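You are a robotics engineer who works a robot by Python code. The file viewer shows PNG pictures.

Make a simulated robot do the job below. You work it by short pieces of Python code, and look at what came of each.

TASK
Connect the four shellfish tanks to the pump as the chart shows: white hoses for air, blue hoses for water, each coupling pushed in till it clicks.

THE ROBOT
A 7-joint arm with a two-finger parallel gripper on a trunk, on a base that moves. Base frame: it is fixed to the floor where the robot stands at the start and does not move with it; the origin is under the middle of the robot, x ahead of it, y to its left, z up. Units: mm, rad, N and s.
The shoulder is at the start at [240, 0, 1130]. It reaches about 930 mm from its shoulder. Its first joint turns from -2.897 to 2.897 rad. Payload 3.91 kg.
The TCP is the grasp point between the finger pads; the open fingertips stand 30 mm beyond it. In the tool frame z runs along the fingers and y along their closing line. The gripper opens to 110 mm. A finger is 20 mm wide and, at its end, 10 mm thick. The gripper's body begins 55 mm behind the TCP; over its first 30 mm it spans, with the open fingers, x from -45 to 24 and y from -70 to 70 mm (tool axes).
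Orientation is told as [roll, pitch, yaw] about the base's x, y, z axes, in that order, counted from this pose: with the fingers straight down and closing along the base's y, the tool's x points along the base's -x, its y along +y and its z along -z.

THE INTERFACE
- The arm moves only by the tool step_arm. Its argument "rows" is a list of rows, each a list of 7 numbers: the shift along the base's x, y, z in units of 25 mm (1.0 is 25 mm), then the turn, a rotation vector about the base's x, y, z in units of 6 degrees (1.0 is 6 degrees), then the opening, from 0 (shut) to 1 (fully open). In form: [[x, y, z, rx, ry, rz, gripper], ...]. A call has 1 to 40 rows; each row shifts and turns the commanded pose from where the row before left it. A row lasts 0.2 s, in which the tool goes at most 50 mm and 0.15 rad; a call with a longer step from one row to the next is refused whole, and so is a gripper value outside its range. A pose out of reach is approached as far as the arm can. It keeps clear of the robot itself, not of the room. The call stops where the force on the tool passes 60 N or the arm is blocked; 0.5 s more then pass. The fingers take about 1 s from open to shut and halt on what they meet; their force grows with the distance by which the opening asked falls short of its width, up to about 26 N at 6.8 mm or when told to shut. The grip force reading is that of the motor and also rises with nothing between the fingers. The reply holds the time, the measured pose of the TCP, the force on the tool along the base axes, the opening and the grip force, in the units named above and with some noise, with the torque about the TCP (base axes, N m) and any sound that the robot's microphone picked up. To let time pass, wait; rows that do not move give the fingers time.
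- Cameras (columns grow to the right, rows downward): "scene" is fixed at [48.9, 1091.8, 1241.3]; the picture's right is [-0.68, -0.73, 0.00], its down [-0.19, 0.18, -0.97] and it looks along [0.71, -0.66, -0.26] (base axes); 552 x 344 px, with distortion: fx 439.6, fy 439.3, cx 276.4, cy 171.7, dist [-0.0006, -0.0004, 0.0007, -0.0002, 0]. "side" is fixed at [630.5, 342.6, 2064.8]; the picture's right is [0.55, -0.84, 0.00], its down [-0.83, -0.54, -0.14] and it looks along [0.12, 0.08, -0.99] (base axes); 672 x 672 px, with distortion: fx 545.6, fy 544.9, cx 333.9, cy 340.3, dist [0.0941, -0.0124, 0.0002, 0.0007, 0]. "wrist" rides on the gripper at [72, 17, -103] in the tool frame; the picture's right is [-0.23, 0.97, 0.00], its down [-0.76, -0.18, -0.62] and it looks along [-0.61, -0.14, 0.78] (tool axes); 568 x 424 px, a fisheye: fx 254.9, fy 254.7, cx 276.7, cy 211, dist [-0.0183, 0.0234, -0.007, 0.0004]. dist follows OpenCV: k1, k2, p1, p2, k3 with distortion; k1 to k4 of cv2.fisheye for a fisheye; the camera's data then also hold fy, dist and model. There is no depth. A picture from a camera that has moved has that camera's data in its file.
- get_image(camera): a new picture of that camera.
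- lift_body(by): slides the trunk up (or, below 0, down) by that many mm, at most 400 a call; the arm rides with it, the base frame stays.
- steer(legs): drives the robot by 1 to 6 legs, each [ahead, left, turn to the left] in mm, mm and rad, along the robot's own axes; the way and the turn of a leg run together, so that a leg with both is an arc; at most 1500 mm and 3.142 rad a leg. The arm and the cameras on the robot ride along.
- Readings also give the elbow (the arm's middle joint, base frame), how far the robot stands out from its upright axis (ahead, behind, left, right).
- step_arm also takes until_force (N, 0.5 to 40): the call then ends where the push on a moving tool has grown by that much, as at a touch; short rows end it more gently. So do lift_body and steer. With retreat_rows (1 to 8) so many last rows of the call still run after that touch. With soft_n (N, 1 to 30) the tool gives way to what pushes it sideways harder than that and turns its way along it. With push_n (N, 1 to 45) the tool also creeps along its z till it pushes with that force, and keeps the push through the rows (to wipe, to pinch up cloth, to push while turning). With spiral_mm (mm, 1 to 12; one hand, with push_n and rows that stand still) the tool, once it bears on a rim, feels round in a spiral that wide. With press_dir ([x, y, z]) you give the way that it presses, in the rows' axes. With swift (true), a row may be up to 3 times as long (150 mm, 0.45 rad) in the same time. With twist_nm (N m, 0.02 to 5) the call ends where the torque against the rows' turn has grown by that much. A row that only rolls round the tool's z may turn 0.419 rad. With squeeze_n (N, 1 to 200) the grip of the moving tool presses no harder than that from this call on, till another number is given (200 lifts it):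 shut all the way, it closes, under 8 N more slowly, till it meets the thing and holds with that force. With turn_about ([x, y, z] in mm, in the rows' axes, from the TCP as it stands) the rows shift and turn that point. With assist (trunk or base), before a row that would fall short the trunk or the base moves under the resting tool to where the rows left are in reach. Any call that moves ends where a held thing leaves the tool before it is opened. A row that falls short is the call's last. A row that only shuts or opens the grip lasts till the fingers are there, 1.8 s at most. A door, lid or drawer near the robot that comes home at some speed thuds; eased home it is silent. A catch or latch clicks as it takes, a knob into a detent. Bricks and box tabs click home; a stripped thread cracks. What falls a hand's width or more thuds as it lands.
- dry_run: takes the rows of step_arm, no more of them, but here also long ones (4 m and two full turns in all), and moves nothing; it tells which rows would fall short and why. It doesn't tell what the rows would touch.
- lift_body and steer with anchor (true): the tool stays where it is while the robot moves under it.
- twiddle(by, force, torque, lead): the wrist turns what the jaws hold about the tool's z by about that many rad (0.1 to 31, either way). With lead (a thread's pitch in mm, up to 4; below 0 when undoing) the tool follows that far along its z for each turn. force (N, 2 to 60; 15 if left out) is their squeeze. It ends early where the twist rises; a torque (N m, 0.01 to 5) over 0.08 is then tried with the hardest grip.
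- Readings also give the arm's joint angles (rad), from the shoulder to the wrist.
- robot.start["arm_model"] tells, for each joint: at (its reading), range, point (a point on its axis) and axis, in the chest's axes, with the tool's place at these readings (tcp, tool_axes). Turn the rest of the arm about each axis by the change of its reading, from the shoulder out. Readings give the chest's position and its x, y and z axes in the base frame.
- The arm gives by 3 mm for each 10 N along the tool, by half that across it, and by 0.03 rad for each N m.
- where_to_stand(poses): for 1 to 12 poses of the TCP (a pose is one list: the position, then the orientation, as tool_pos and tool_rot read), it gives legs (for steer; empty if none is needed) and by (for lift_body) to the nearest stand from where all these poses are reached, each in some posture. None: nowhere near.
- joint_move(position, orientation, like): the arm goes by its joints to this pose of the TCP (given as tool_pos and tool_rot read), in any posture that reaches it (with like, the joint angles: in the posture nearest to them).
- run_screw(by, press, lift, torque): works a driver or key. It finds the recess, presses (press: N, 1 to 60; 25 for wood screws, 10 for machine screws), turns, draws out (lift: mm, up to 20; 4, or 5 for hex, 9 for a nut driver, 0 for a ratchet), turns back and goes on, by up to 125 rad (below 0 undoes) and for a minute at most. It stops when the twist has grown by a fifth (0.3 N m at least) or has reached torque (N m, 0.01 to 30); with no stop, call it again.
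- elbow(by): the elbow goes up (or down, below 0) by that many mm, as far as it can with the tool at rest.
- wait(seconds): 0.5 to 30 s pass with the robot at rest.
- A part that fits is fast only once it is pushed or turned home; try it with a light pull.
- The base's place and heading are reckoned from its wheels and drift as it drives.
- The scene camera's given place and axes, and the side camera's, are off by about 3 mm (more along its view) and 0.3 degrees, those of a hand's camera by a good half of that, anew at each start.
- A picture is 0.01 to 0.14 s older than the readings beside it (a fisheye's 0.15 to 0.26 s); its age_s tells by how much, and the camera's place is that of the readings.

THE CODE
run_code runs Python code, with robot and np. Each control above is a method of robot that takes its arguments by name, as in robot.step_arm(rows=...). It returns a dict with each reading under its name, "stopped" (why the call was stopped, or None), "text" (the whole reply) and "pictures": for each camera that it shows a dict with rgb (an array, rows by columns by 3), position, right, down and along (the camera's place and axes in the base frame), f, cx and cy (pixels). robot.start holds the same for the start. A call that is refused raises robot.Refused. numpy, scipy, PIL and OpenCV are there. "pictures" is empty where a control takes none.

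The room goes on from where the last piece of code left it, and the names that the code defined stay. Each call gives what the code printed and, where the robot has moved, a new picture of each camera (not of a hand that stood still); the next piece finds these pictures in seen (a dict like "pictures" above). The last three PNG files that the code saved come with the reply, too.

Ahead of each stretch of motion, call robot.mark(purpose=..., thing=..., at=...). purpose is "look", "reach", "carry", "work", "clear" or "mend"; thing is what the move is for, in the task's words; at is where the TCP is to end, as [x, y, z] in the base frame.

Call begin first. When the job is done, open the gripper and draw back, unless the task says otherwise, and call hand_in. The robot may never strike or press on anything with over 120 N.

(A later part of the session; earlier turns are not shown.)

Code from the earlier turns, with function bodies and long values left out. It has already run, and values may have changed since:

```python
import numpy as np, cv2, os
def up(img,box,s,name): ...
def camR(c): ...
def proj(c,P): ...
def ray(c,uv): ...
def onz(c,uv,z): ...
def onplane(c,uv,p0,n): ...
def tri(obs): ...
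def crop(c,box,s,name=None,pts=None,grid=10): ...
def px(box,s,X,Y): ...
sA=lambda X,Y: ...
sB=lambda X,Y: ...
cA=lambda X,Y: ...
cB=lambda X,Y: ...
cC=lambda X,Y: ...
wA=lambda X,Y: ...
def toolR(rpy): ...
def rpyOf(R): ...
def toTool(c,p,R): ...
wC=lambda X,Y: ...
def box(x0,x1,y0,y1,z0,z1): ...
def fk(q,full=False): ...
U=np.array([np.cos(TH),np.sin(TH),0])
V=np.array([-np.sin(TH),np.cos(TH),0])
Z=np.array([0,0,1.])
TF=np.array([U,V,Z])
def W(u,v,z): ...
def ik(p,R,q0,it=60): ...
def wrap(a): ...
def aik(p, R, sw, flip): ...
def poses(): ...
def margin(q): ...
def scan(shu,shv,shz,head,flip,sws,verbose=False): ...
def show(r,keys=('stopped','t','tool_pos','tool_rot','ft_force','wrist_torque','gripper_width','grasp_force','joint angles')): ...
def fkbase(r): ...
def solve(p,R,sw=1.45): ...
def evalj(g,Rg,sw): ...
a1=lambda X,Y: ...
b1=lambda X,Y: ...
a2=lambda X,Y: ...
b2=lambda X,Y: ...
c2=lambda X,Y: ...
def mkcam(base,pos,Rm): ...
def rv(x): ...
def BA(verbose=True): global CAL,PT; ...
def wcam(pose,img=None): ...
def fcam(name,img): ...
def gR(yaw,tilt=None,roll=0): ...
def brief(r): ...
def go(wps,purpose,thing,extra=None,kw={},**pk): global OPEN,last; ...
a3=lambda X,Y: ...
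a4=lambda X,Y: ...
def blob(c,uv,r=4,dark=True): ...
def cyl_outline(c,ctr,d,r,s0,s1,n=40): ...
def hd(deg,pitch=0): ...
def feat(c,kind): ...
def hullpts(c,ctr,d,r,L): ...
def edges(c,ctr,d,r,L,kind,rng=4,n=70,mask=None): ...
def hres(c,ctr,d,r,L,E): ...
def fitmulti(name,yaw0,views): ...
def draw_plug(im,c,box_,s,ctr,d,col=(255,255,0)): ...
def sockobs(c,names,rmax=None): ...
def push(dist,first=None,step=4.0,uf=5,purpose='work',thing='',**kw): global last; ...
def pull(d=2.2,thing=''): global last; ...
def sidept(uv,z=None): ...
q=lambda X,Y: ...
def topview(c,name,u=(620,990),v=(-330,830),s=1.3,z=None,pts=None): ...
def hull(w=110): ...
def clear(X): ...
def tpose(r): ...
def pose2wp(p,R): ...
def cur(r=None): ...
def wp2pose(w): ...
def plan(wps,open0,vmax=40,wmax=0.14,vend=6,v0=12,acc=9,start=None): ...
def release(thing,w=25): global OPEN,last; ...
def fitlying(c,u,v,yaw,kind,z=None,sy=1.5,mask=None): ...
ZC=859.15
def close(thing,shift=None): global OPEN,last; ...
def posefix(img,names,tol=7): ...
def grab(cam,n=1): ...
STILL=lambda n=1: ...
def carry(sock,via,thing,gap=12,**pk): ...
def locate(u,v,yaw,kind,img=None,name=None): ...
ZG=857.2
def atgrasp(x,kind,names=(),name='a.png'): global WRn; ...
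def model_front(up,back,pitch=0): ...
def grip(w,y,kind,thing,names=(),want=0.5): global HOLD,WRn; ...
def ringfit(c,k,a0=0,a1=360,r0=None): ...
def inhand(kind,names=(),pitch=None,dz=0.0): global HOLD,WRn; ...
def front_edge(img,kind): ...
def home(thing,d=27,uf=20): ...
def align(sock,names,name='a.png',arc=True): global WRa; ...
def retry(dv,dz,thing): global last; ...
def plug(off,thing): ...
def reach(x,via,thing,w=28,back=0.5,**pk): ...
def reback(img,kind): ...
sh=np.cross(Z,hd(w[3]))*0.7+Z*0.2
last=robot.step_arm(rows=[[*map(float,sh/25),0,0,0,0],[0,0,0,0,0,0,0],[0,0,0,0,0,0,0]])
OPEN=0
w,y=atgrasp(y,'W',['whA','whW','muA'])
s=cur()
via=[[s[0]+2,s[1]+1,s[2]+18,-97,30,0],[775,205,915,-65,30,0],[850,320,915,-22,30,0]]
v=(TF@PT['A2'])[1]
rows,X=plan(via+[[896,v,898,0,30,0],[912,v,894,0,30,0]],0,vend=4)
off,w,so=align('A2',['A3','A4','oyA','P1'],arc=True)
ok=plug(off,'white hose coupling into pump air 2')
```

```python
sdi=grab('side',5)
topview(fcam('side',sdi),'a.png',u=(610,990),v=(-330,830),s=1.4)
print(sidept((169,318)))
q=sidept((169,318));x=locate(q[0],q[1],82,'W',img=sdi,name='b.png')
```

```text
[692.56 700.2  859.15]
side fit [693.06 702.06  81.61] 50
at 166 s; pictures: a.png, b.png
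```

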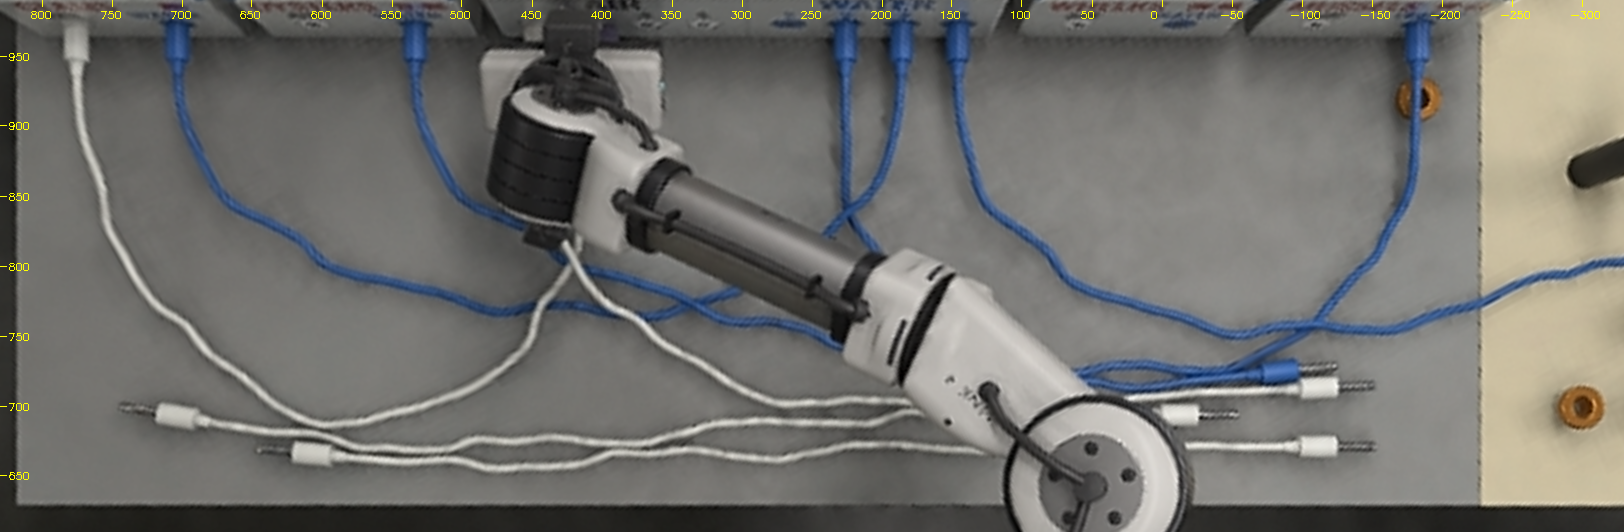

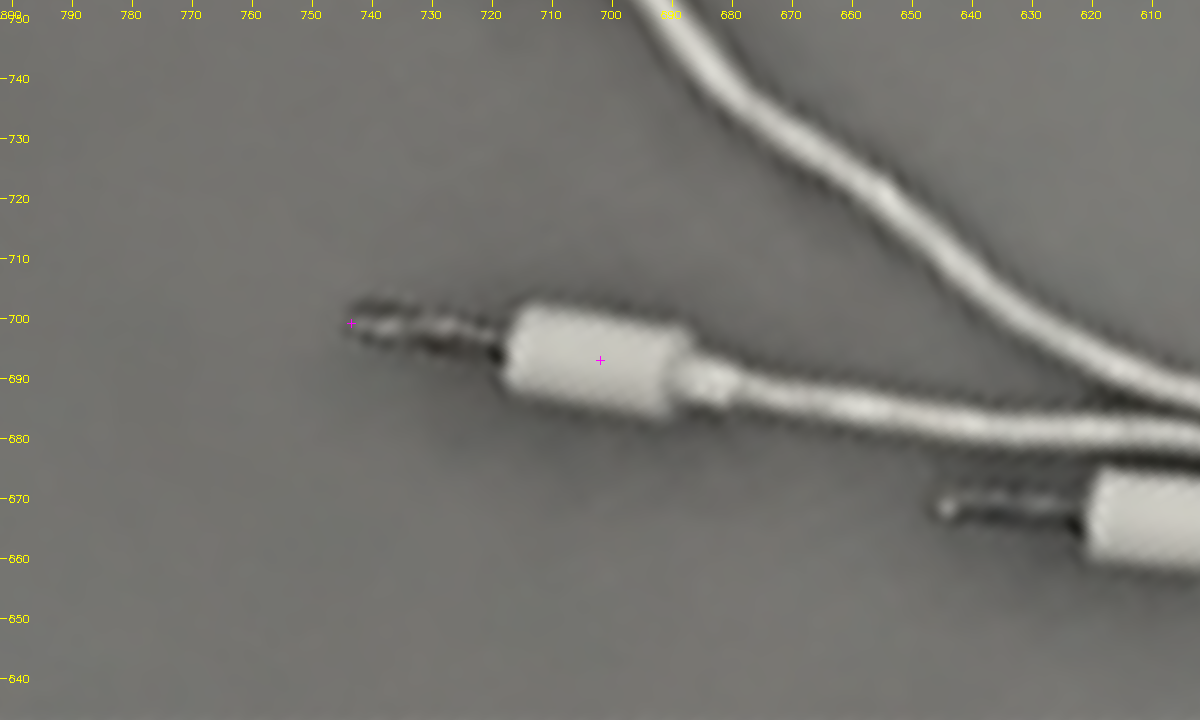

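```python
s=cur();release('white hose coupling in pump air 2',w=23)
via=[[s[0]-14,s[1],s[2]+30,0,30,23],[820,540,945,35,30,26],[712,680,915,76,30,27]]
r=reach(x,via,'white hose coupling for oysters air',w=27)
w,y=atgrasp(x,'W',['oyA'])
```

```text
stopped None | at [952.05 405.37 893.8   -0.25  30.29   0.2 ] | F [-0.6, 0.5, 0.7] M [-0.01, -0.01, -0.01] | w 23.0 gf 0.1 | q [0.489, 1.74, -1.803, 1.74, 1.178, -1.122, 1.304] ch [204.2, 308.7, 1128.6]
   >> mean force: [1.43, 0.33, -0.25]
   >> joints allow a turn about the tool's z of: [3.665, -4.363]
19 rows, clearance (5.6, 1.2)
stopped None | at [693.57 701.74 858.79  81.46  29.87   0.28] | F [-0.2, -0.5, -0.9] M [0.0, -0.02, 0.01] | w 26.4 gf 0.0 | q [0.112, 1.611, -1.785, 1.927, 1.349, -0.86, 0.379] ch [204.1, 307.9, 1131.9]
   >> mean force: [-0.28, -0.32, -0.14]
   >> joints allow a turn about the tool's z of: [3.142, -3.316]
[]
fit [693.65 704.03  81.33] rms 0.92 48
coupling ahead 2.3 left 0.3, grip z 858.8
at 170 s; pictures: scene, wrist, side, a.png
```

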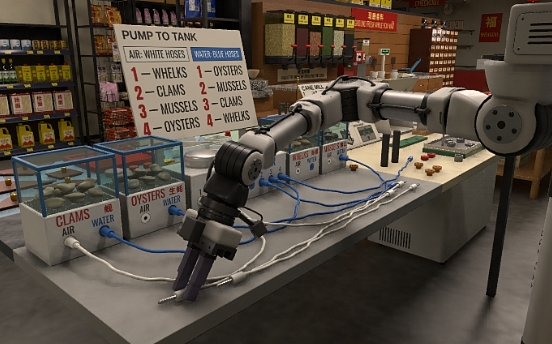

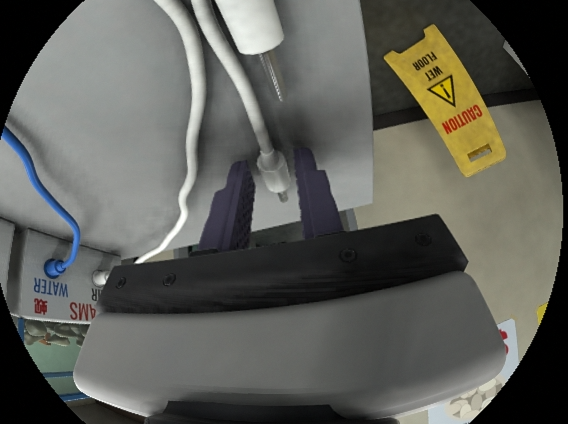

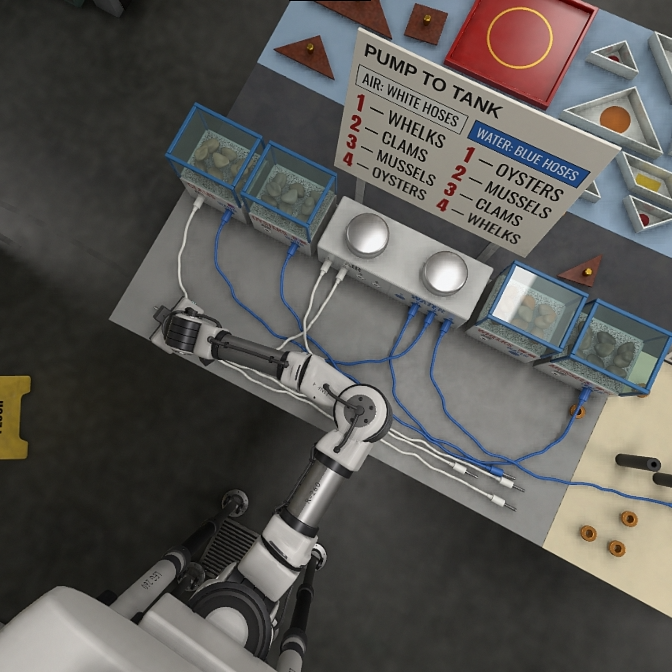

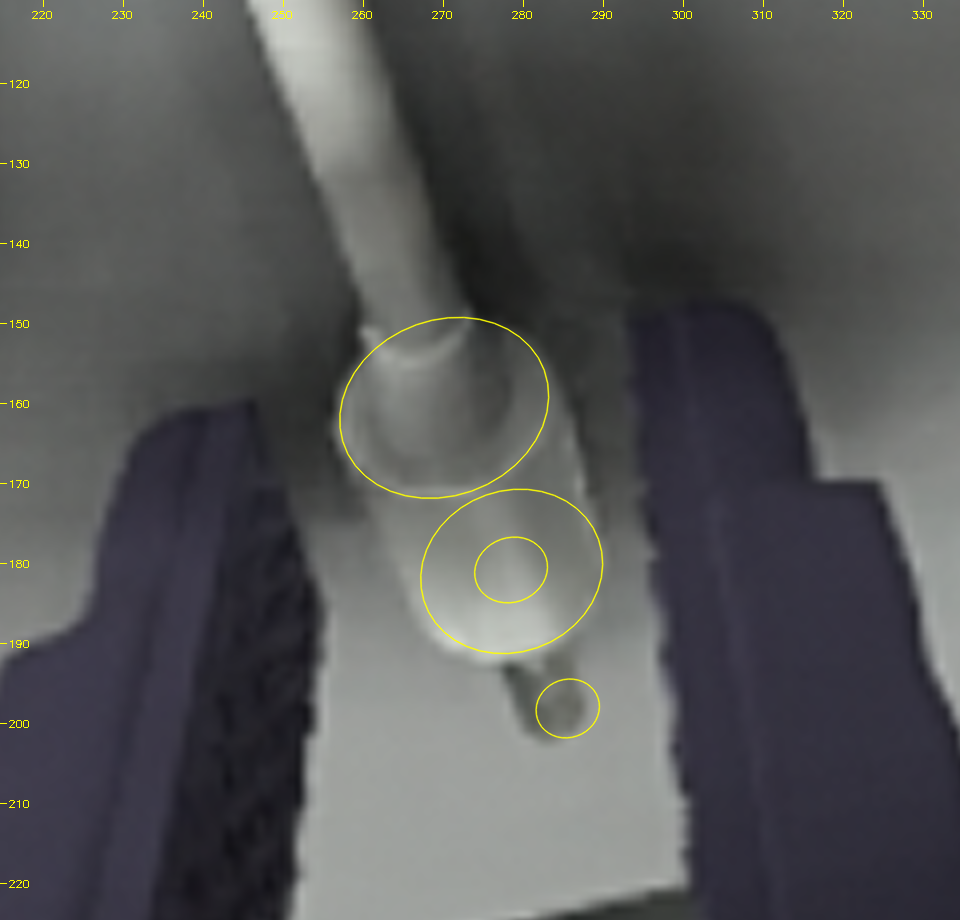

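```python
close('white hose coupling for oysters air',shift=hd(w[3])*2.0-Z*0.8)
s=cur();HOLD=dict(up=ZC-s[2]-0.5,back=-0.5,pitch=30-s[4],side=0.1);print(HOLD)
if 13.5<last['gripper_width']<15.2:
    via=[[s[0]+2,s[1],s[2]+20,81,30,0],[760,690,915,58,30,0],[850,630,912,20,30,0]]
    r=carry('oyA',via,'white hose coupling for oysters air',vmax=34)
    reback(grab('wrist',2),'W')
    off,w,so=align('oyA',['A3','A4'],arc=True)
```

```text
stopped None | at [693.76 703.69 857.54  81.91  29.79   0.24] | F [0.7, 0.0, 0.9] M [0.03, 0.01, -0.05] | w 14.4 gf 26.3 | q [0.106, 1.609, -1.785, 1.92, 1.353, -0.86, 0.368] ch [204.1, 307.9, 1131.9]
   >> mean force: [0.19, -0.28, 0.19]
   >> joints allow a turn about the tool's z of: [3.142, -3.316]
{'up': np.float64(1.106680714966842), 'back': -0.5, 'pitch': np.float64(0.2053914023717347), 'side': 0.1}
16 rows, clearance (47.7, 0.9)
stopped None | at [909.26 597.4  886.72  -0.06  29.85  -0.03] | F [0.3, 0.0, -0.3] M [0.0, -0.01, -0.01] | w 14.4 gf 26.3 | q [0.042, 1.705, -1.808, 1.557, 1.176, -1.276, 1.525] ch [204.2, 308.4, 1126.8]
   >> joints allow a turn about the tool's z of: [2.967, -4.538]
front 190.87012991035567 {'up': np.float64(1.106680714966842), 'back': 1.1701404909663833, 'pitch': np.float64(0.2053914023717347), 'side': 0.1}
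arc [-0.06 -0.1 ] 21 0.12
pose by sockets [909.49 597.47 887.28  -0.05  29.85  -0.04] ['A3', 'A4', 'oyA'] res/sigma [-0.1  0.1  0.1  0.1  0.   0. ]
socket minus tip [14.24 -0.39  1.57]
at 175 s; pictures: scene, wrist, side, a.png
```

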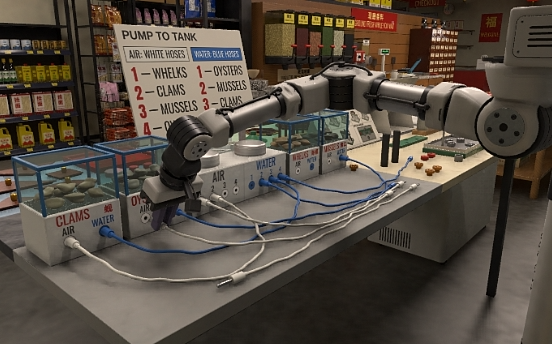

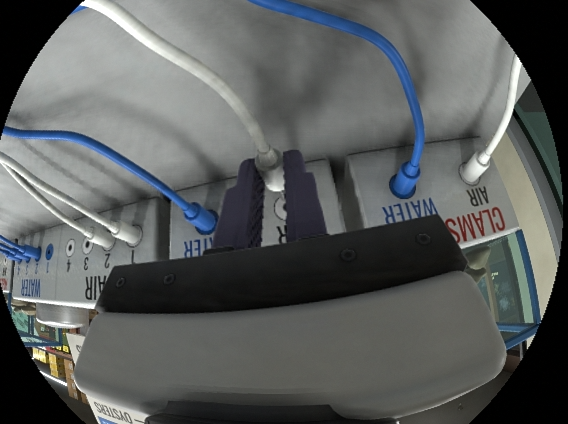

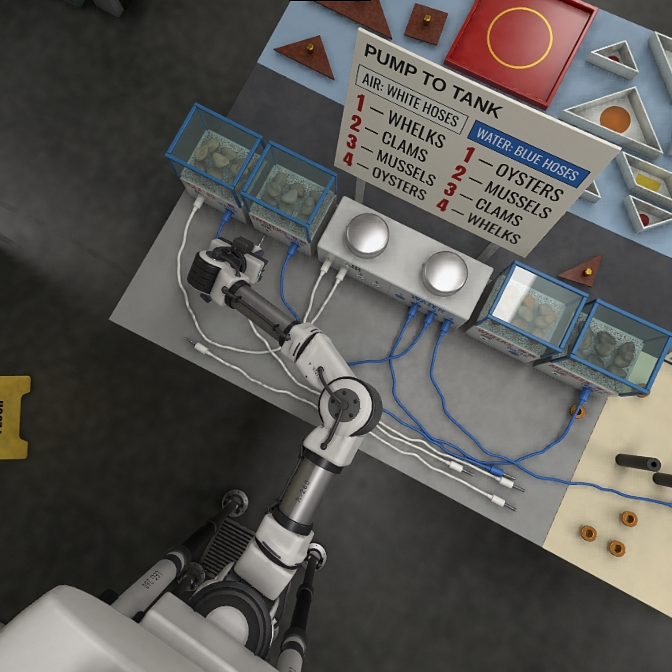

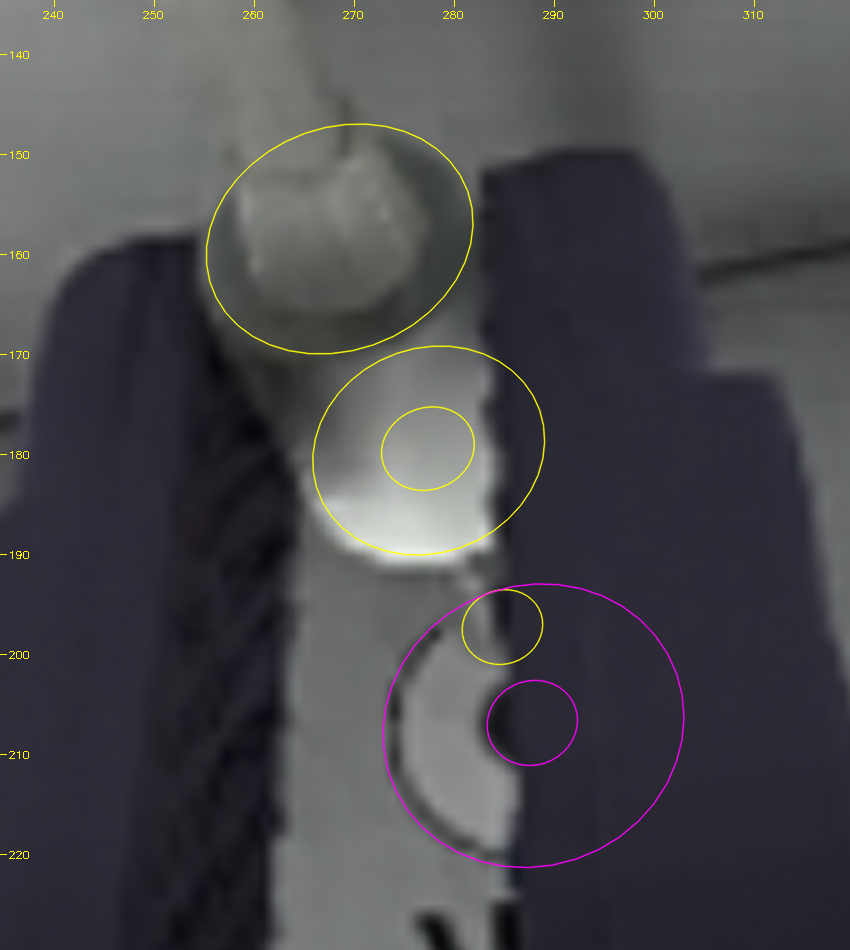

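```python
def nearer(off,thing,gap=4.0):
    global last
    n=3;d=U*(off[0]-gap);rows=[[*map(float,(d/n+(V*off[1]+Z*off[2] if i==0 else 0))/25),0,0,0,0] for i in range(n)]+[[0,0,0,0,0,0,0]]
    robot.mark(purpose='carry',thing=thing,at=[float(a) for a in tpose(last)[0]+d+V*off[1]+Z*off[2]])
    last=robot.step_arm(rows=rows);brief(last)
HOLD['up']=0.9;reback(grab('wrist',2),'W')
off[2]+=0.3
nearer(off,'white hose coupling for oysters air')
off,w,so=align('oyA',['A3','A4'],arc=True)
```

```text
front 190.87528847883118 {'up': 0.9, 'back': 0.7293885137455309, 'pitch': np.float64(0.2053914023717347), 'side': 0.1}
stopped None | at [920.86 596.06 889.9   -0.09  29.89  -0.03] | F [-0.8, 0.4, 0.1] M [-0.02, 0.02, 0.0] | w 14.4 gf 25.8 | q [0.038, 1.702, -1.801, 1.52, 1.182, -1.271, 1.492] ch [204.3, 308.3, 1126.7]
   >> joints allow a turn about the tool's z of: [2.967, -4.538]
arc [-0.76  0.  ] 21 0.19
pose by sockets [920.32 596.68 890.07  -0.11  29.89  -0.03] ['A3', 'A4', 'oyA'] res/sigma [-0.4  0.  -0.2  0.   0.2 -0. ]
socket minus tip [ 2.97  0.44 -1.04]
at 178 s; pictures: scene, wrist, side, a.png
```

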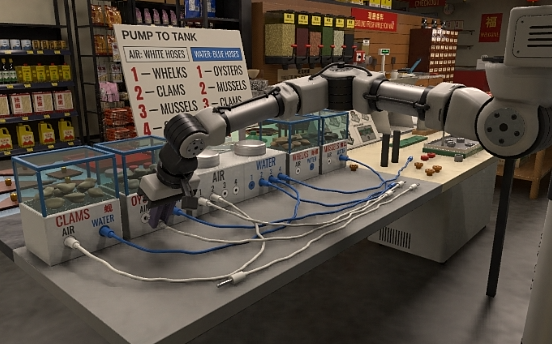

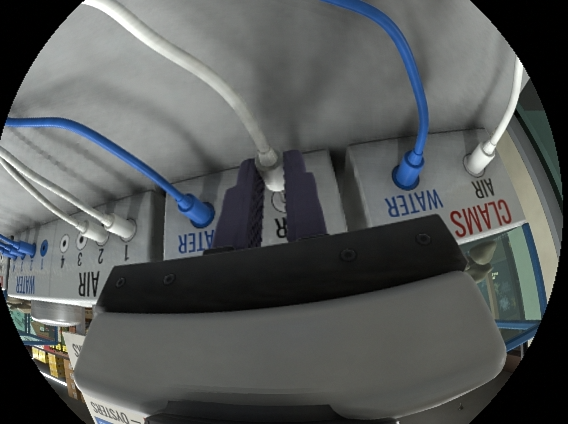

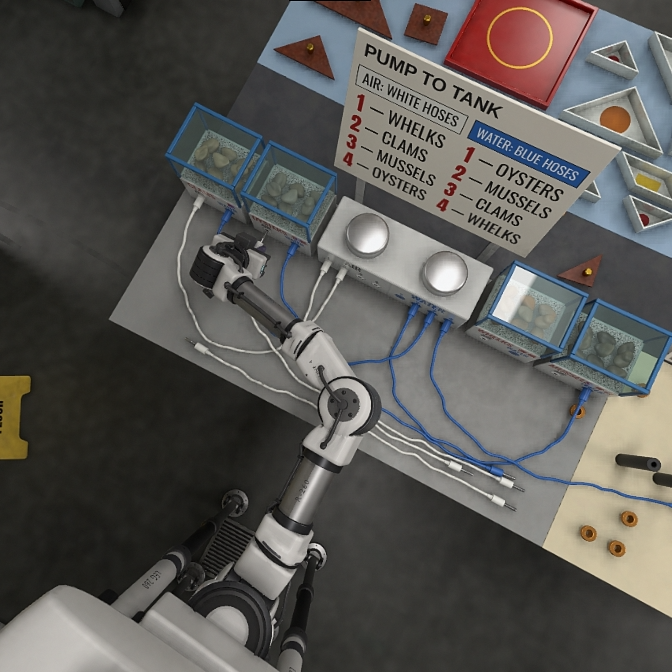

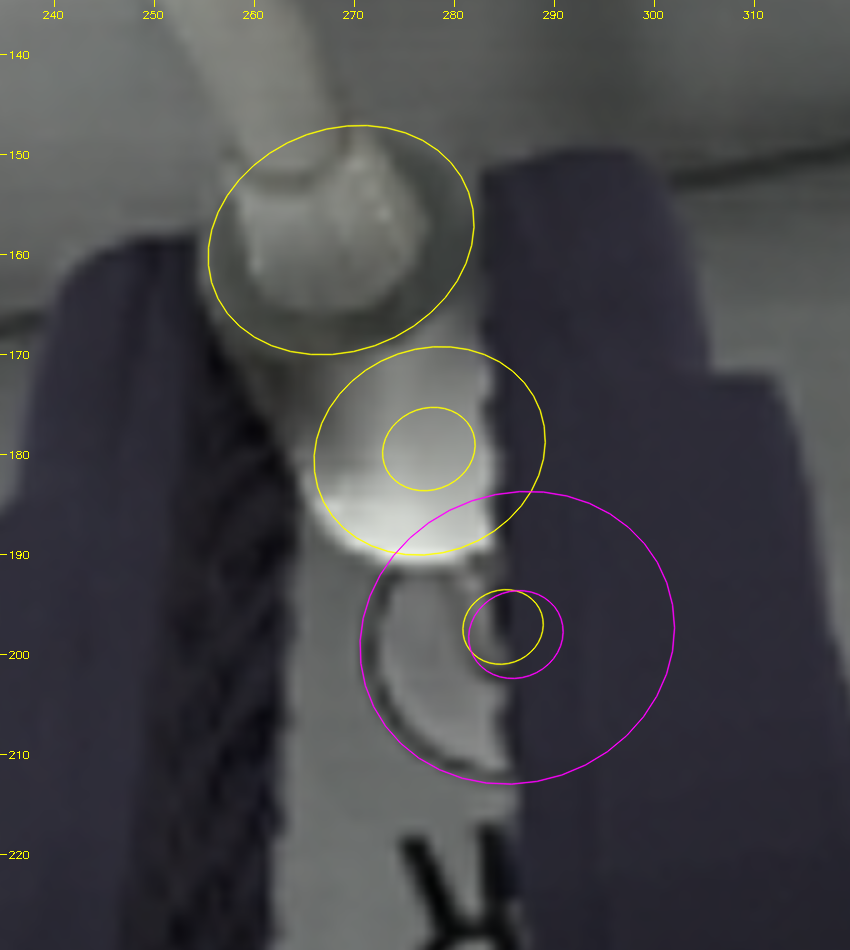

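```python
off[2]+=0.15
ok=plug(off,'white hose coupling into oysters air');print(ok)
sdi=grab('side',5)
topview(fcam('side',sdi),'a.png',u=(610,990),v=(-330,830),s=1.4)
q=sidept((201,349));x=locate(q[0],q[1],85,'W',img=sdi,name='b.png')
```

```text
stopped None | at [932.37 597.3  888.31  -0.09  29.88  -0.02] | F [0.3, -0.2, -0.3] M [-0.03, -0.05, 0.01] | w 14.4 gf 25.6 | q [0.026, 1.689, -1.798, 1.473, 1.182, -1.262, 1.459] ch [204.2, 308.3, 1126.8]
   >> joints allow a turn about the tool's z of: [2.793, -4.538]
   F table [ 0.28 -0.23 -0.3 ]
stopped None | at [953.26 597.51 888.65  -0.22  29.39  -0.14] | F [-9.9, -4.0, 0.5] M [-0.11, 0.22, -0.13] | w 14.4 gf 25.8 | q [0.0, 1.681, -1.803, 1.379, 1.211, -1.239, 1.391] ch [204.3, 308.1, 1127.1]
   >> joints allow a turn about the tool's z of: [2.618, -4.363]
   >> heard: snap
   F table [-10.25  -2.99   0.5 ]
stopped None | at [953.02 596.55 889.09   0.06  30.01   0.05] | F [2.5, 1.3, 1.1] M [0.03, 0.01, 0.1] | w 14.4 gf 25.6 | q [0.009, 1.681, -1.803, 1.396, 1.194, -1.234, 1.403] ch [204.4, 307.9, 1128.3]
   >> mean force: [2.03, 2.07, 0.08]
   >> joints allow a turn about the tool's z of: [2.618, -4.363]
moved back 0.23257284714247817
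True
side fit [666.28 605.62  85.23] 53
at 183 s; pictures: scene, wrist, side, a.png, b.png
```

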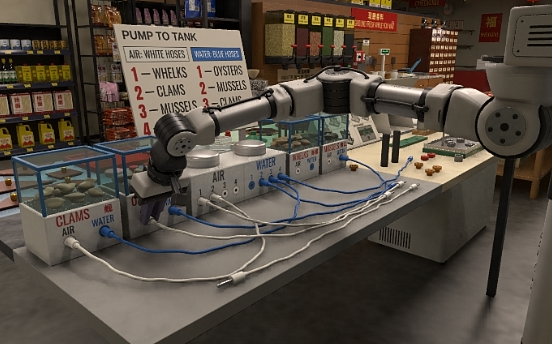

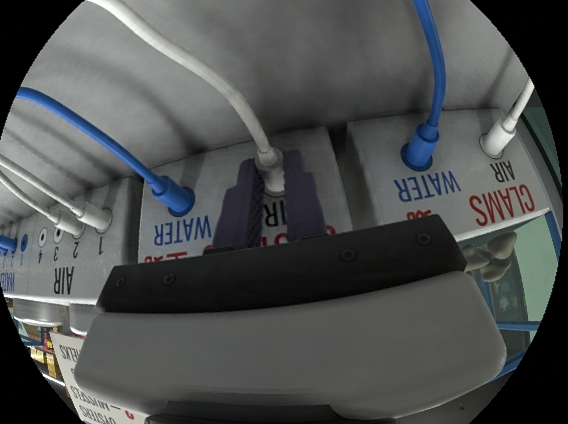

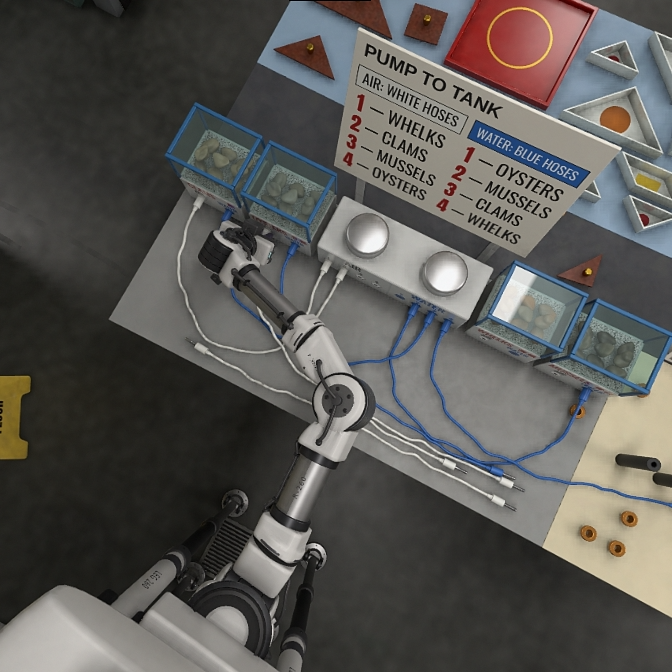

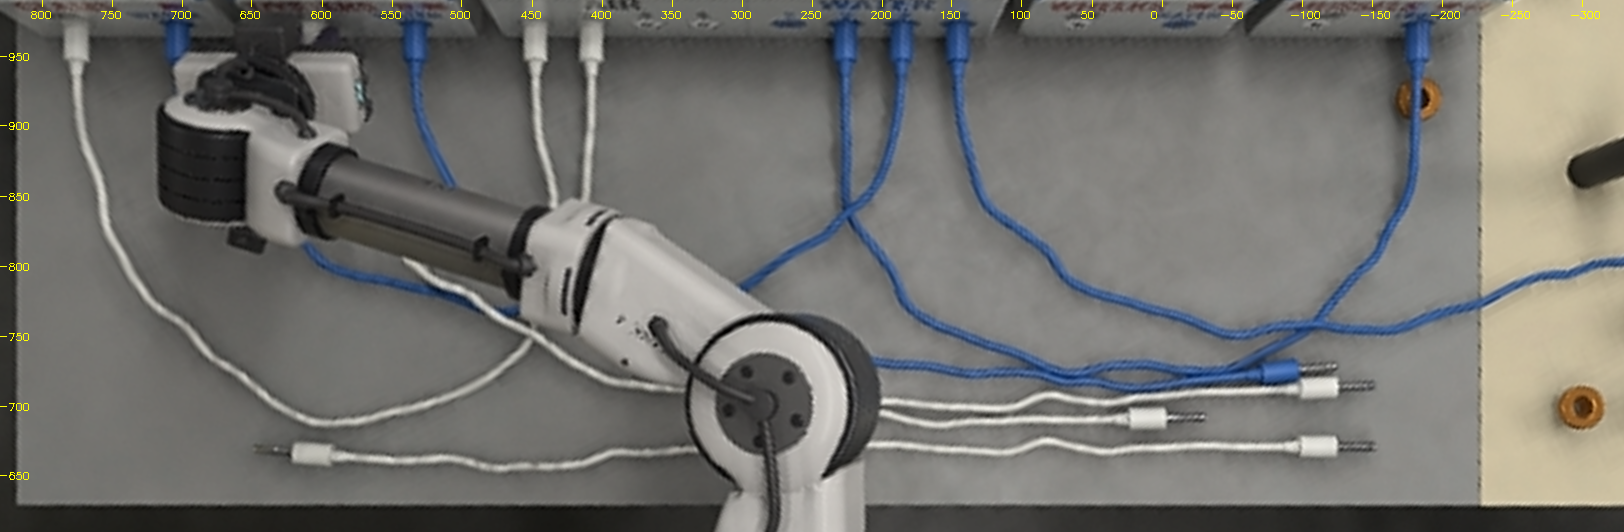

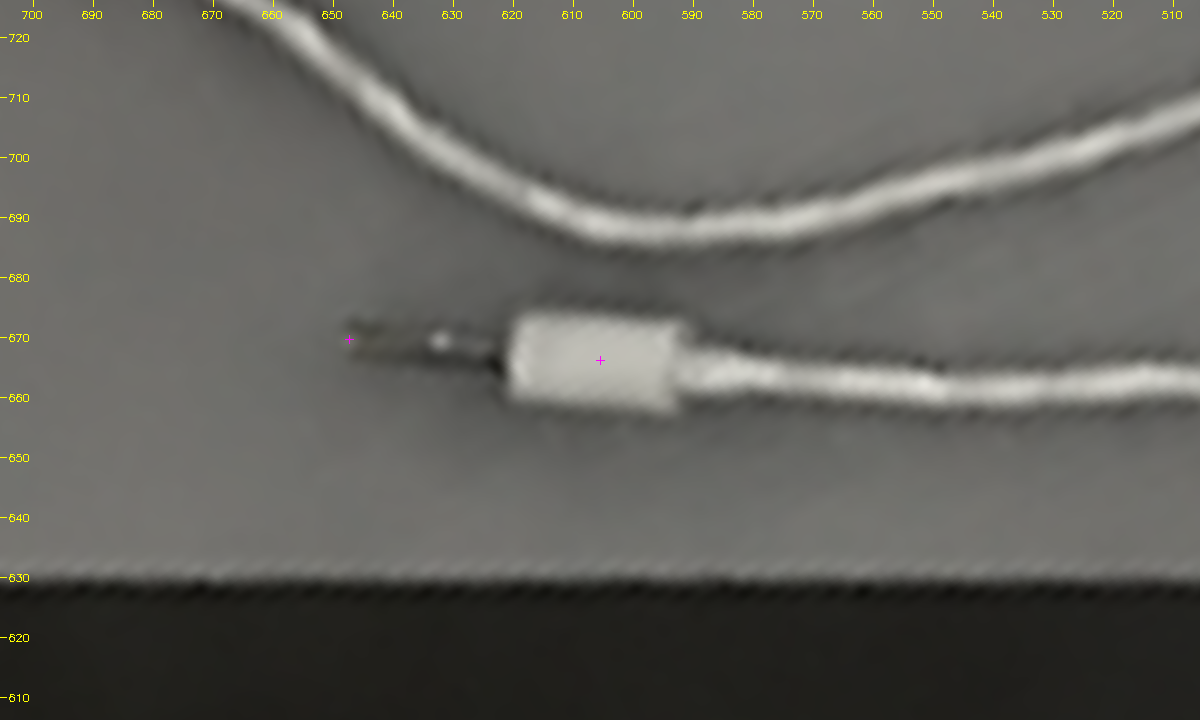

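```python
s=cur();release('white hose coupling in oysters air',w=23)
x[1]+=1.5;x[0]-=0.3
via=[[s[0]-14,s[1],s[2]+30,0,30,23],[810,585,940,40,30,22],[685,598,910,80,30,21]]
d=np.array([np.cos(np.radians(x[2])),np.sin(np.radians(x[2]))]);g=x[:2]+d*0.5
wps=via+[[g[0],g[1],ZG+20,x[2],30,21]]
rows,X=plan(wps,OPEN,vend=8);print(robot.dry_run(rows=rows)['text'][:200])
r=go(wps,'reach','white hose coupling for pump air 3',vend=6,extra=[[0,0,0,0,0,0,21/110]])
w,y=atgrasp(x,'W',[])
```

```text
stopped None | at [951.6  597.02 888.4    0.05  29.72  -0.26] | F [-0.4, 0.4, -0.6] M [-0.01, 0.01, 0.01] | w 23.4 gf 0.1 | q [0.005, 1.681, -1.803, 1.393, 1.199, -1.241, 1.398] ch [204.2, 307.8, 1128.3]
   >> mean force: [1.24, 0.88, 0.47]
   >> joints allow a turn about the tool's z of: [2.618, -4.363]
every row is in reach
18 rows, clearance (6.0, 20.6)
stopped None | at [666.66 607.36 877.23  84.79  30.08  -0.21] | F [-0.4, -0.3, -0.2] M [-0.02, -0.03, -0.02] | w 21.6 gf 0.0 | q [0.391, 1.656, -1.759, 2.201, 1.377, -0.862, 0.293] ch [205.2, 308.6, 1129.2]
   >> joints allow a turn about the tool's z of: [2.793, -3.316]
[]
fit [667.29 604.45  85.28] rms 0.37 47
coupling ahead -2.8 left -0.9, grip z 877.2
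at 188 s; pictures: scene, wrist, side, a.png
```

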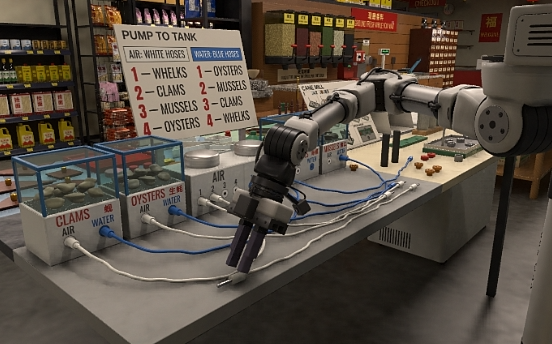

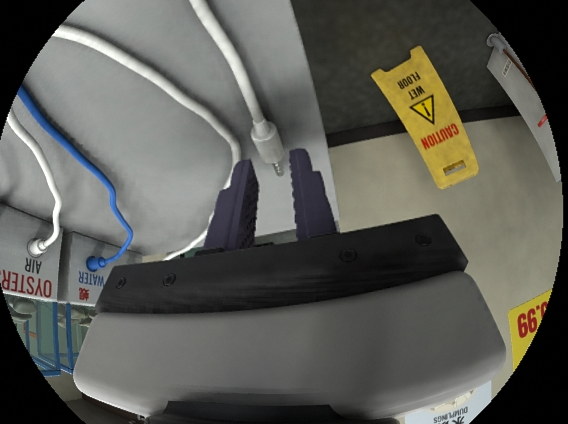

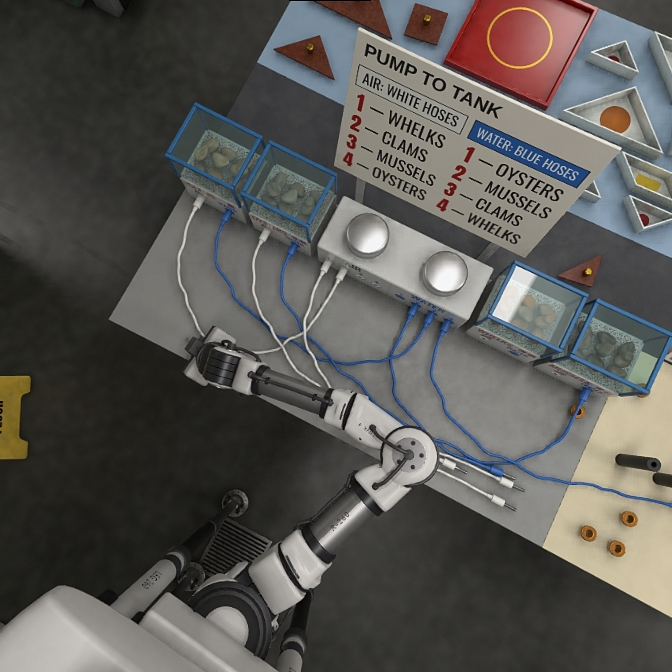

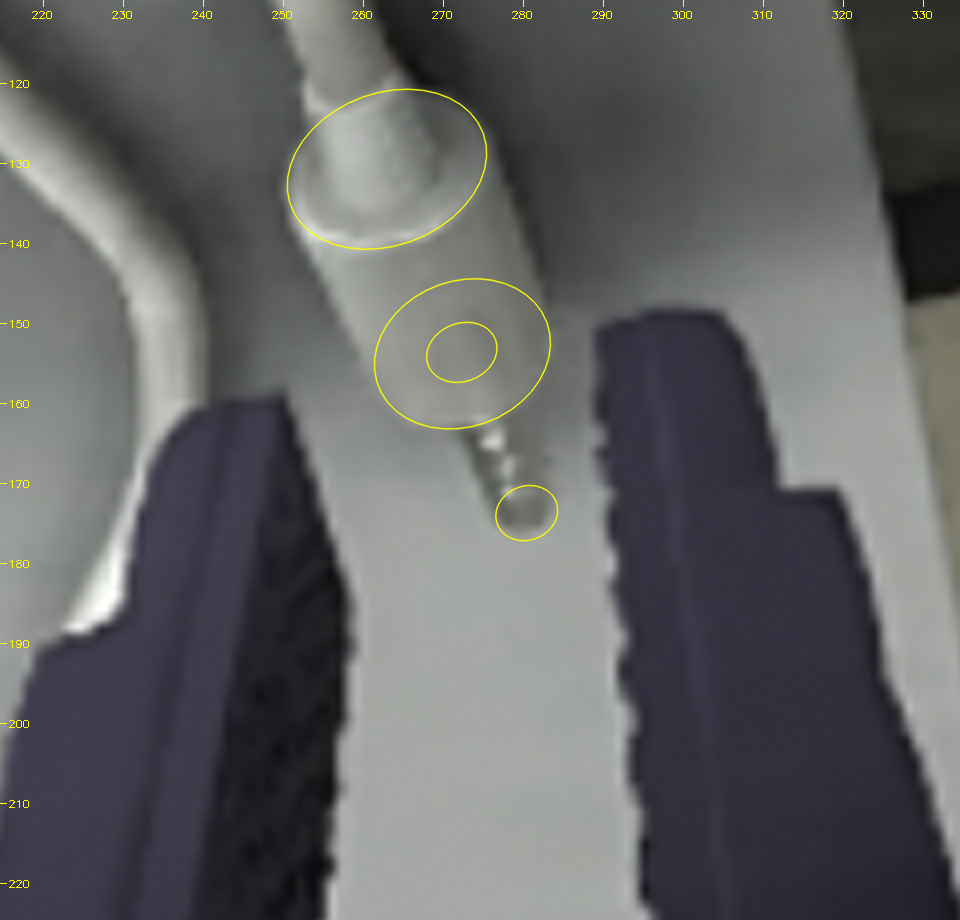

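```python
r=go([[666.6,605.6,868,85.2,30,21],[666.6,605.5,857.5,85.2,30,21]],'reach','white hose coupling for pump air 3',vmax=9,vend=3,kw=dict(until_force=3),extra=[[0,0,0,0,0,0,21/110]])
w,y=atgrasp(y,'W',[])
if not r['stopped'] and abs((W(y[0],y[1],0)-W(w[0],w[1],0))@hd(w[3]))<3:
    close('white hose coupling for pump air 3')
    s=cur();HOLD=dict(up=ZC-s[2]-0.5,back=-0.5,pitch=30-s[4],side=0.1);reback(grab('wrist',3),'W')
```

```text
4 rows, clearance (242.3, 0.9)
stopped stopped in row 4: the force on the tool changed by as much as was asked; the commanded pose now lies on the row's line, as far along as the tool got | at [666.76 606.5  861.86  85.37  30.37   0.11] | F [0.1, -0.2, 0.8] M [-0.02, 0.0, 0.0] | w 21.6 gf 0.1 | q [0.396, 1.623, -1.791, 2.19, 1.347, -0.845, 0.272] ch [205.0, 308.5, 1129.2]
   >> joints allow a turn about the tool's z of: [3.316, -3.491]
   >> stopped in row 4: the force on the tool changed by as much as was asked; the commanded pose now lies on the row's line, as far along as the tool got
[]
fit [667.65 607.14  85.28] rms 0.59 38
coupling ahead 0.7 left -0.8, grip z 861.9
at 189 s; pictures: scene, wrist, side, a.png
```

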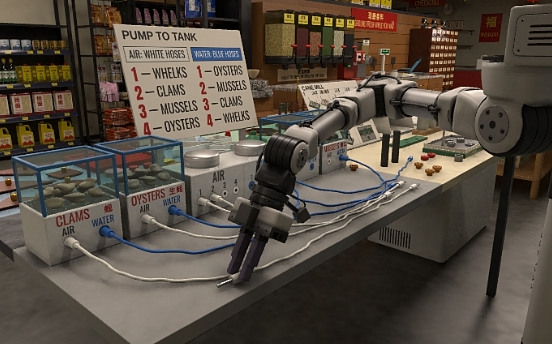

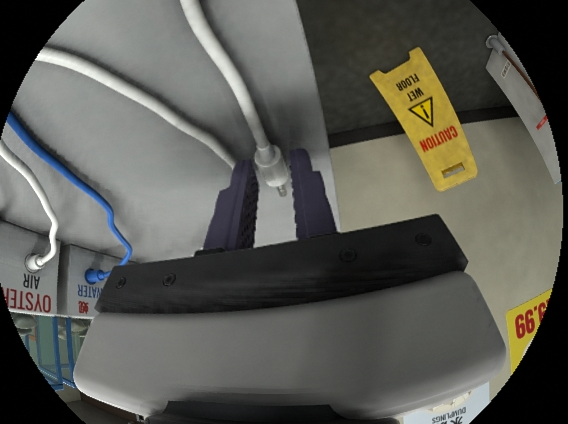

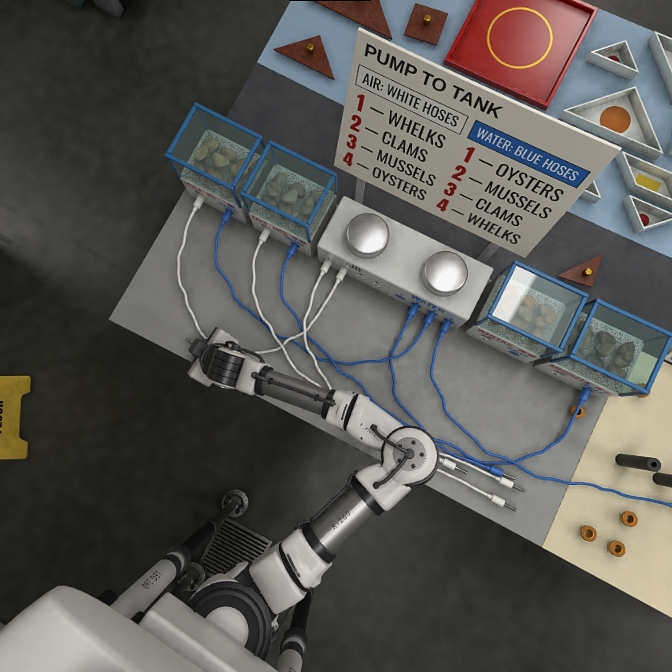

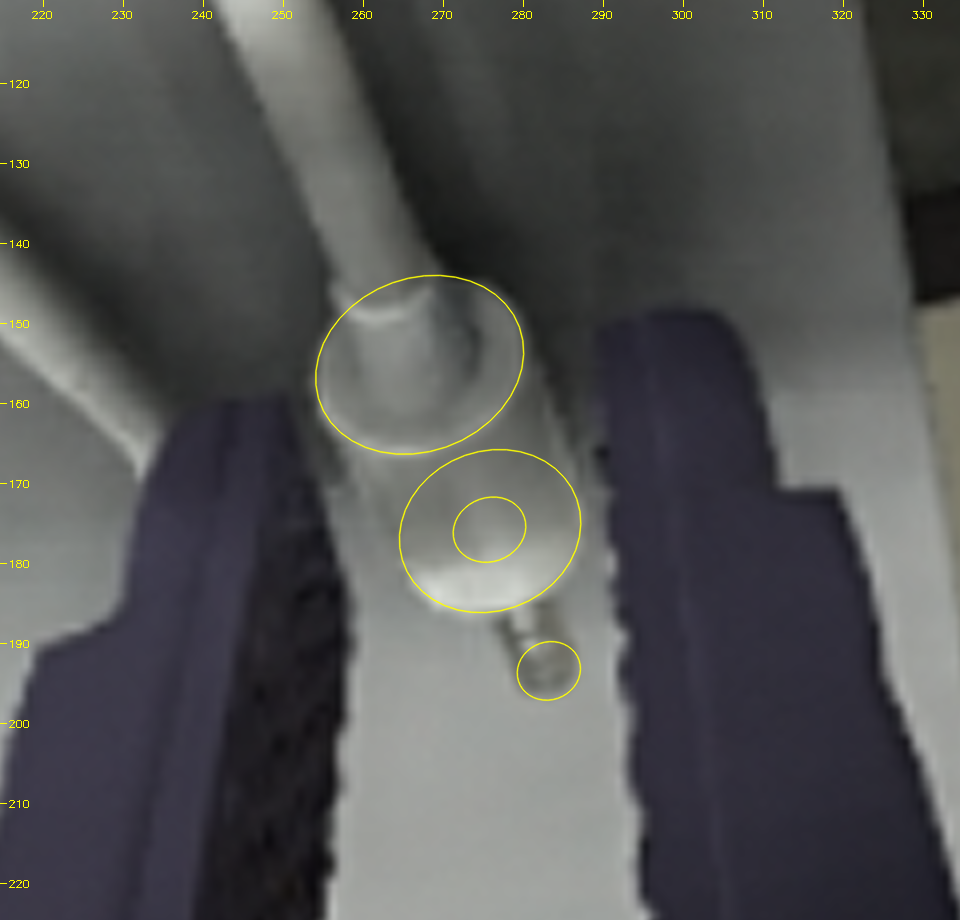

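```python
close('white hose coupling for pump air 3',shift=hd(w[3])*1.5+U*0.4)
s=cur();HOLD=dict(up=ZC-s[2]-0.4,back=0.8,pitch=30-s[4],side=0.1);reback(grab('wrist',3),'W')
if 13.5<last['gripper_width']<15.2:
    via=[[s[0]+3,s[1],s[2]+20,84,30,0],[770,580,922,52,30,0],[855,470,925,15,30,0],[885,385,912,2,30,0]]
    r=carry('A3',via,'white hose coupling for pump air 3',vmax=34,gap=10)
    reback(grab('wrist',2),'W')
    off,w,so=align('A3',['A4','P1'],arc=True)
```

```text
stopped None | at [666.1  607.73 861.75  85.42  30.43   0.25] | F [-0.2, 0.9, 0.9] M [0.02, -0.01, -0.02] | w 14.3 gf 26.0 | q [0.393, 1.621, -1.789, 2.189, 1.349, -0.845, 0.272] ch [205.1, 308.6, 1129.2]
   >> mean force: [-0.1, -0.05, 0.08]
   >> joints allow a turn about the tool's z of: [3.316, -3.491]
front 184.47701677412513 {'up': np.float64(-3.0047093360571124), 'back': 1.8801860276902793, 'pitch': np.float64(-0.4332354219566099), 'side': 0.1}
19 rows, clearance (43.4, 5.1)
stopped None | at [915.01 364.36 892.31   0.11  30.48  -0.14] | F [1.0, -0.8, -0.8] M [-0.01, 0.02, -0.05] | w 14.3 gf 25.8 | q [0.644, 1.707, -1.768, 1.913, 1.105, -1.162, 1.316] ch [204.6, 308.2, 1130.6]
   >> joints allow a turn about the tool's z of: [4.014, -4.538]
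front 184.5349749148437 {'up': np.float64(-3.0047093360571124), 'back': 1.7963552030894572, 'pitch': np.float64(-0.4332354219566099), 'side': 0.1}
arc [-1.2   0.94] 20 0.14
pose by sockets [914.33 364.5  892.03   0.12  30.47  -0.15] ['A4', 'P1', 'A3'] res/sigma [-5.3  6.8  0.1  0.1  0.4 -0.6]
socket minus tip [9.9  0.64 0.97]
at 195 s; pictures: scene, wrist, side, a.png
```

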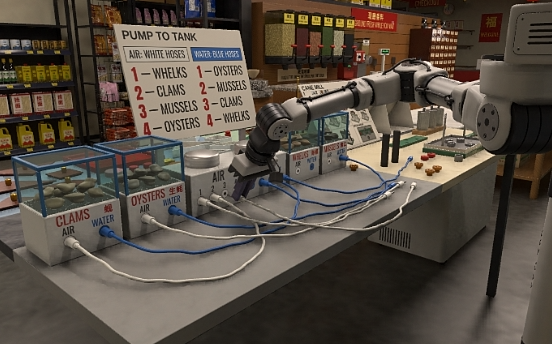

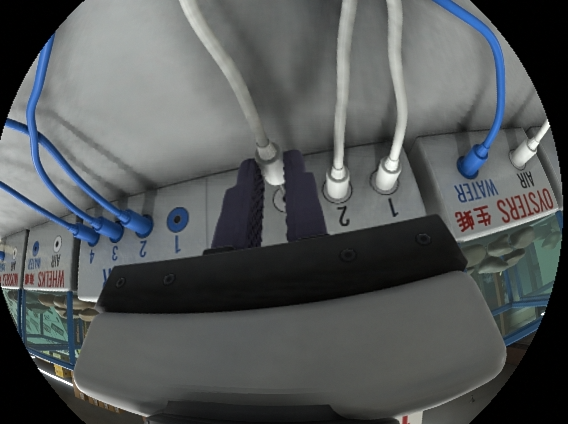

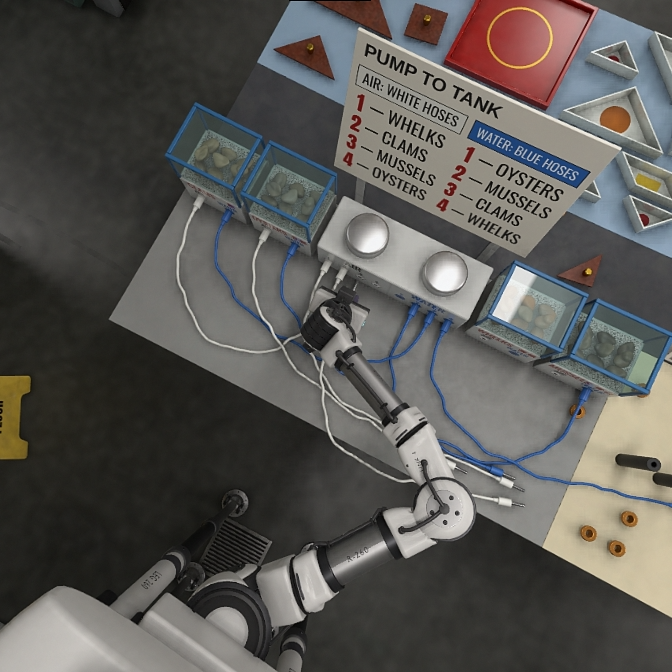

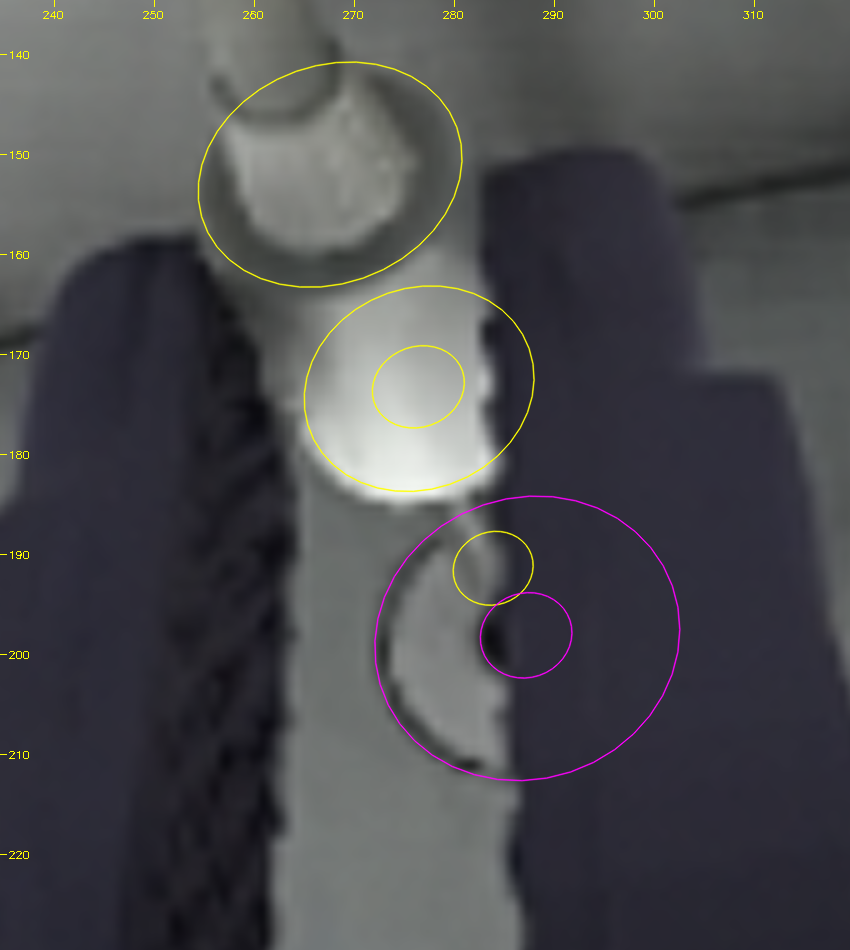

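```python
off,w,so=align('A3',['P1','whA','whW'],arc=True)
topview(fcam('side',grab('side',4)),'b.png',u=(600,990),v=(-330,830),s=1.4);
```

```text
arc [-0.23  0.34] 20 0.11
pose by sockets [914.09 364.66 892.08   0.1   30.47  -0.2 ] ['P1', 'whA', 'whW', 'A3'] res/sigma [ 0.1  0.1 -0.3  0.1 -0.2  0.7  0.  -0.3]
socket minus tip [10.14  0.49  0.93]
at 195 s; pictures: a.png, b.png
```

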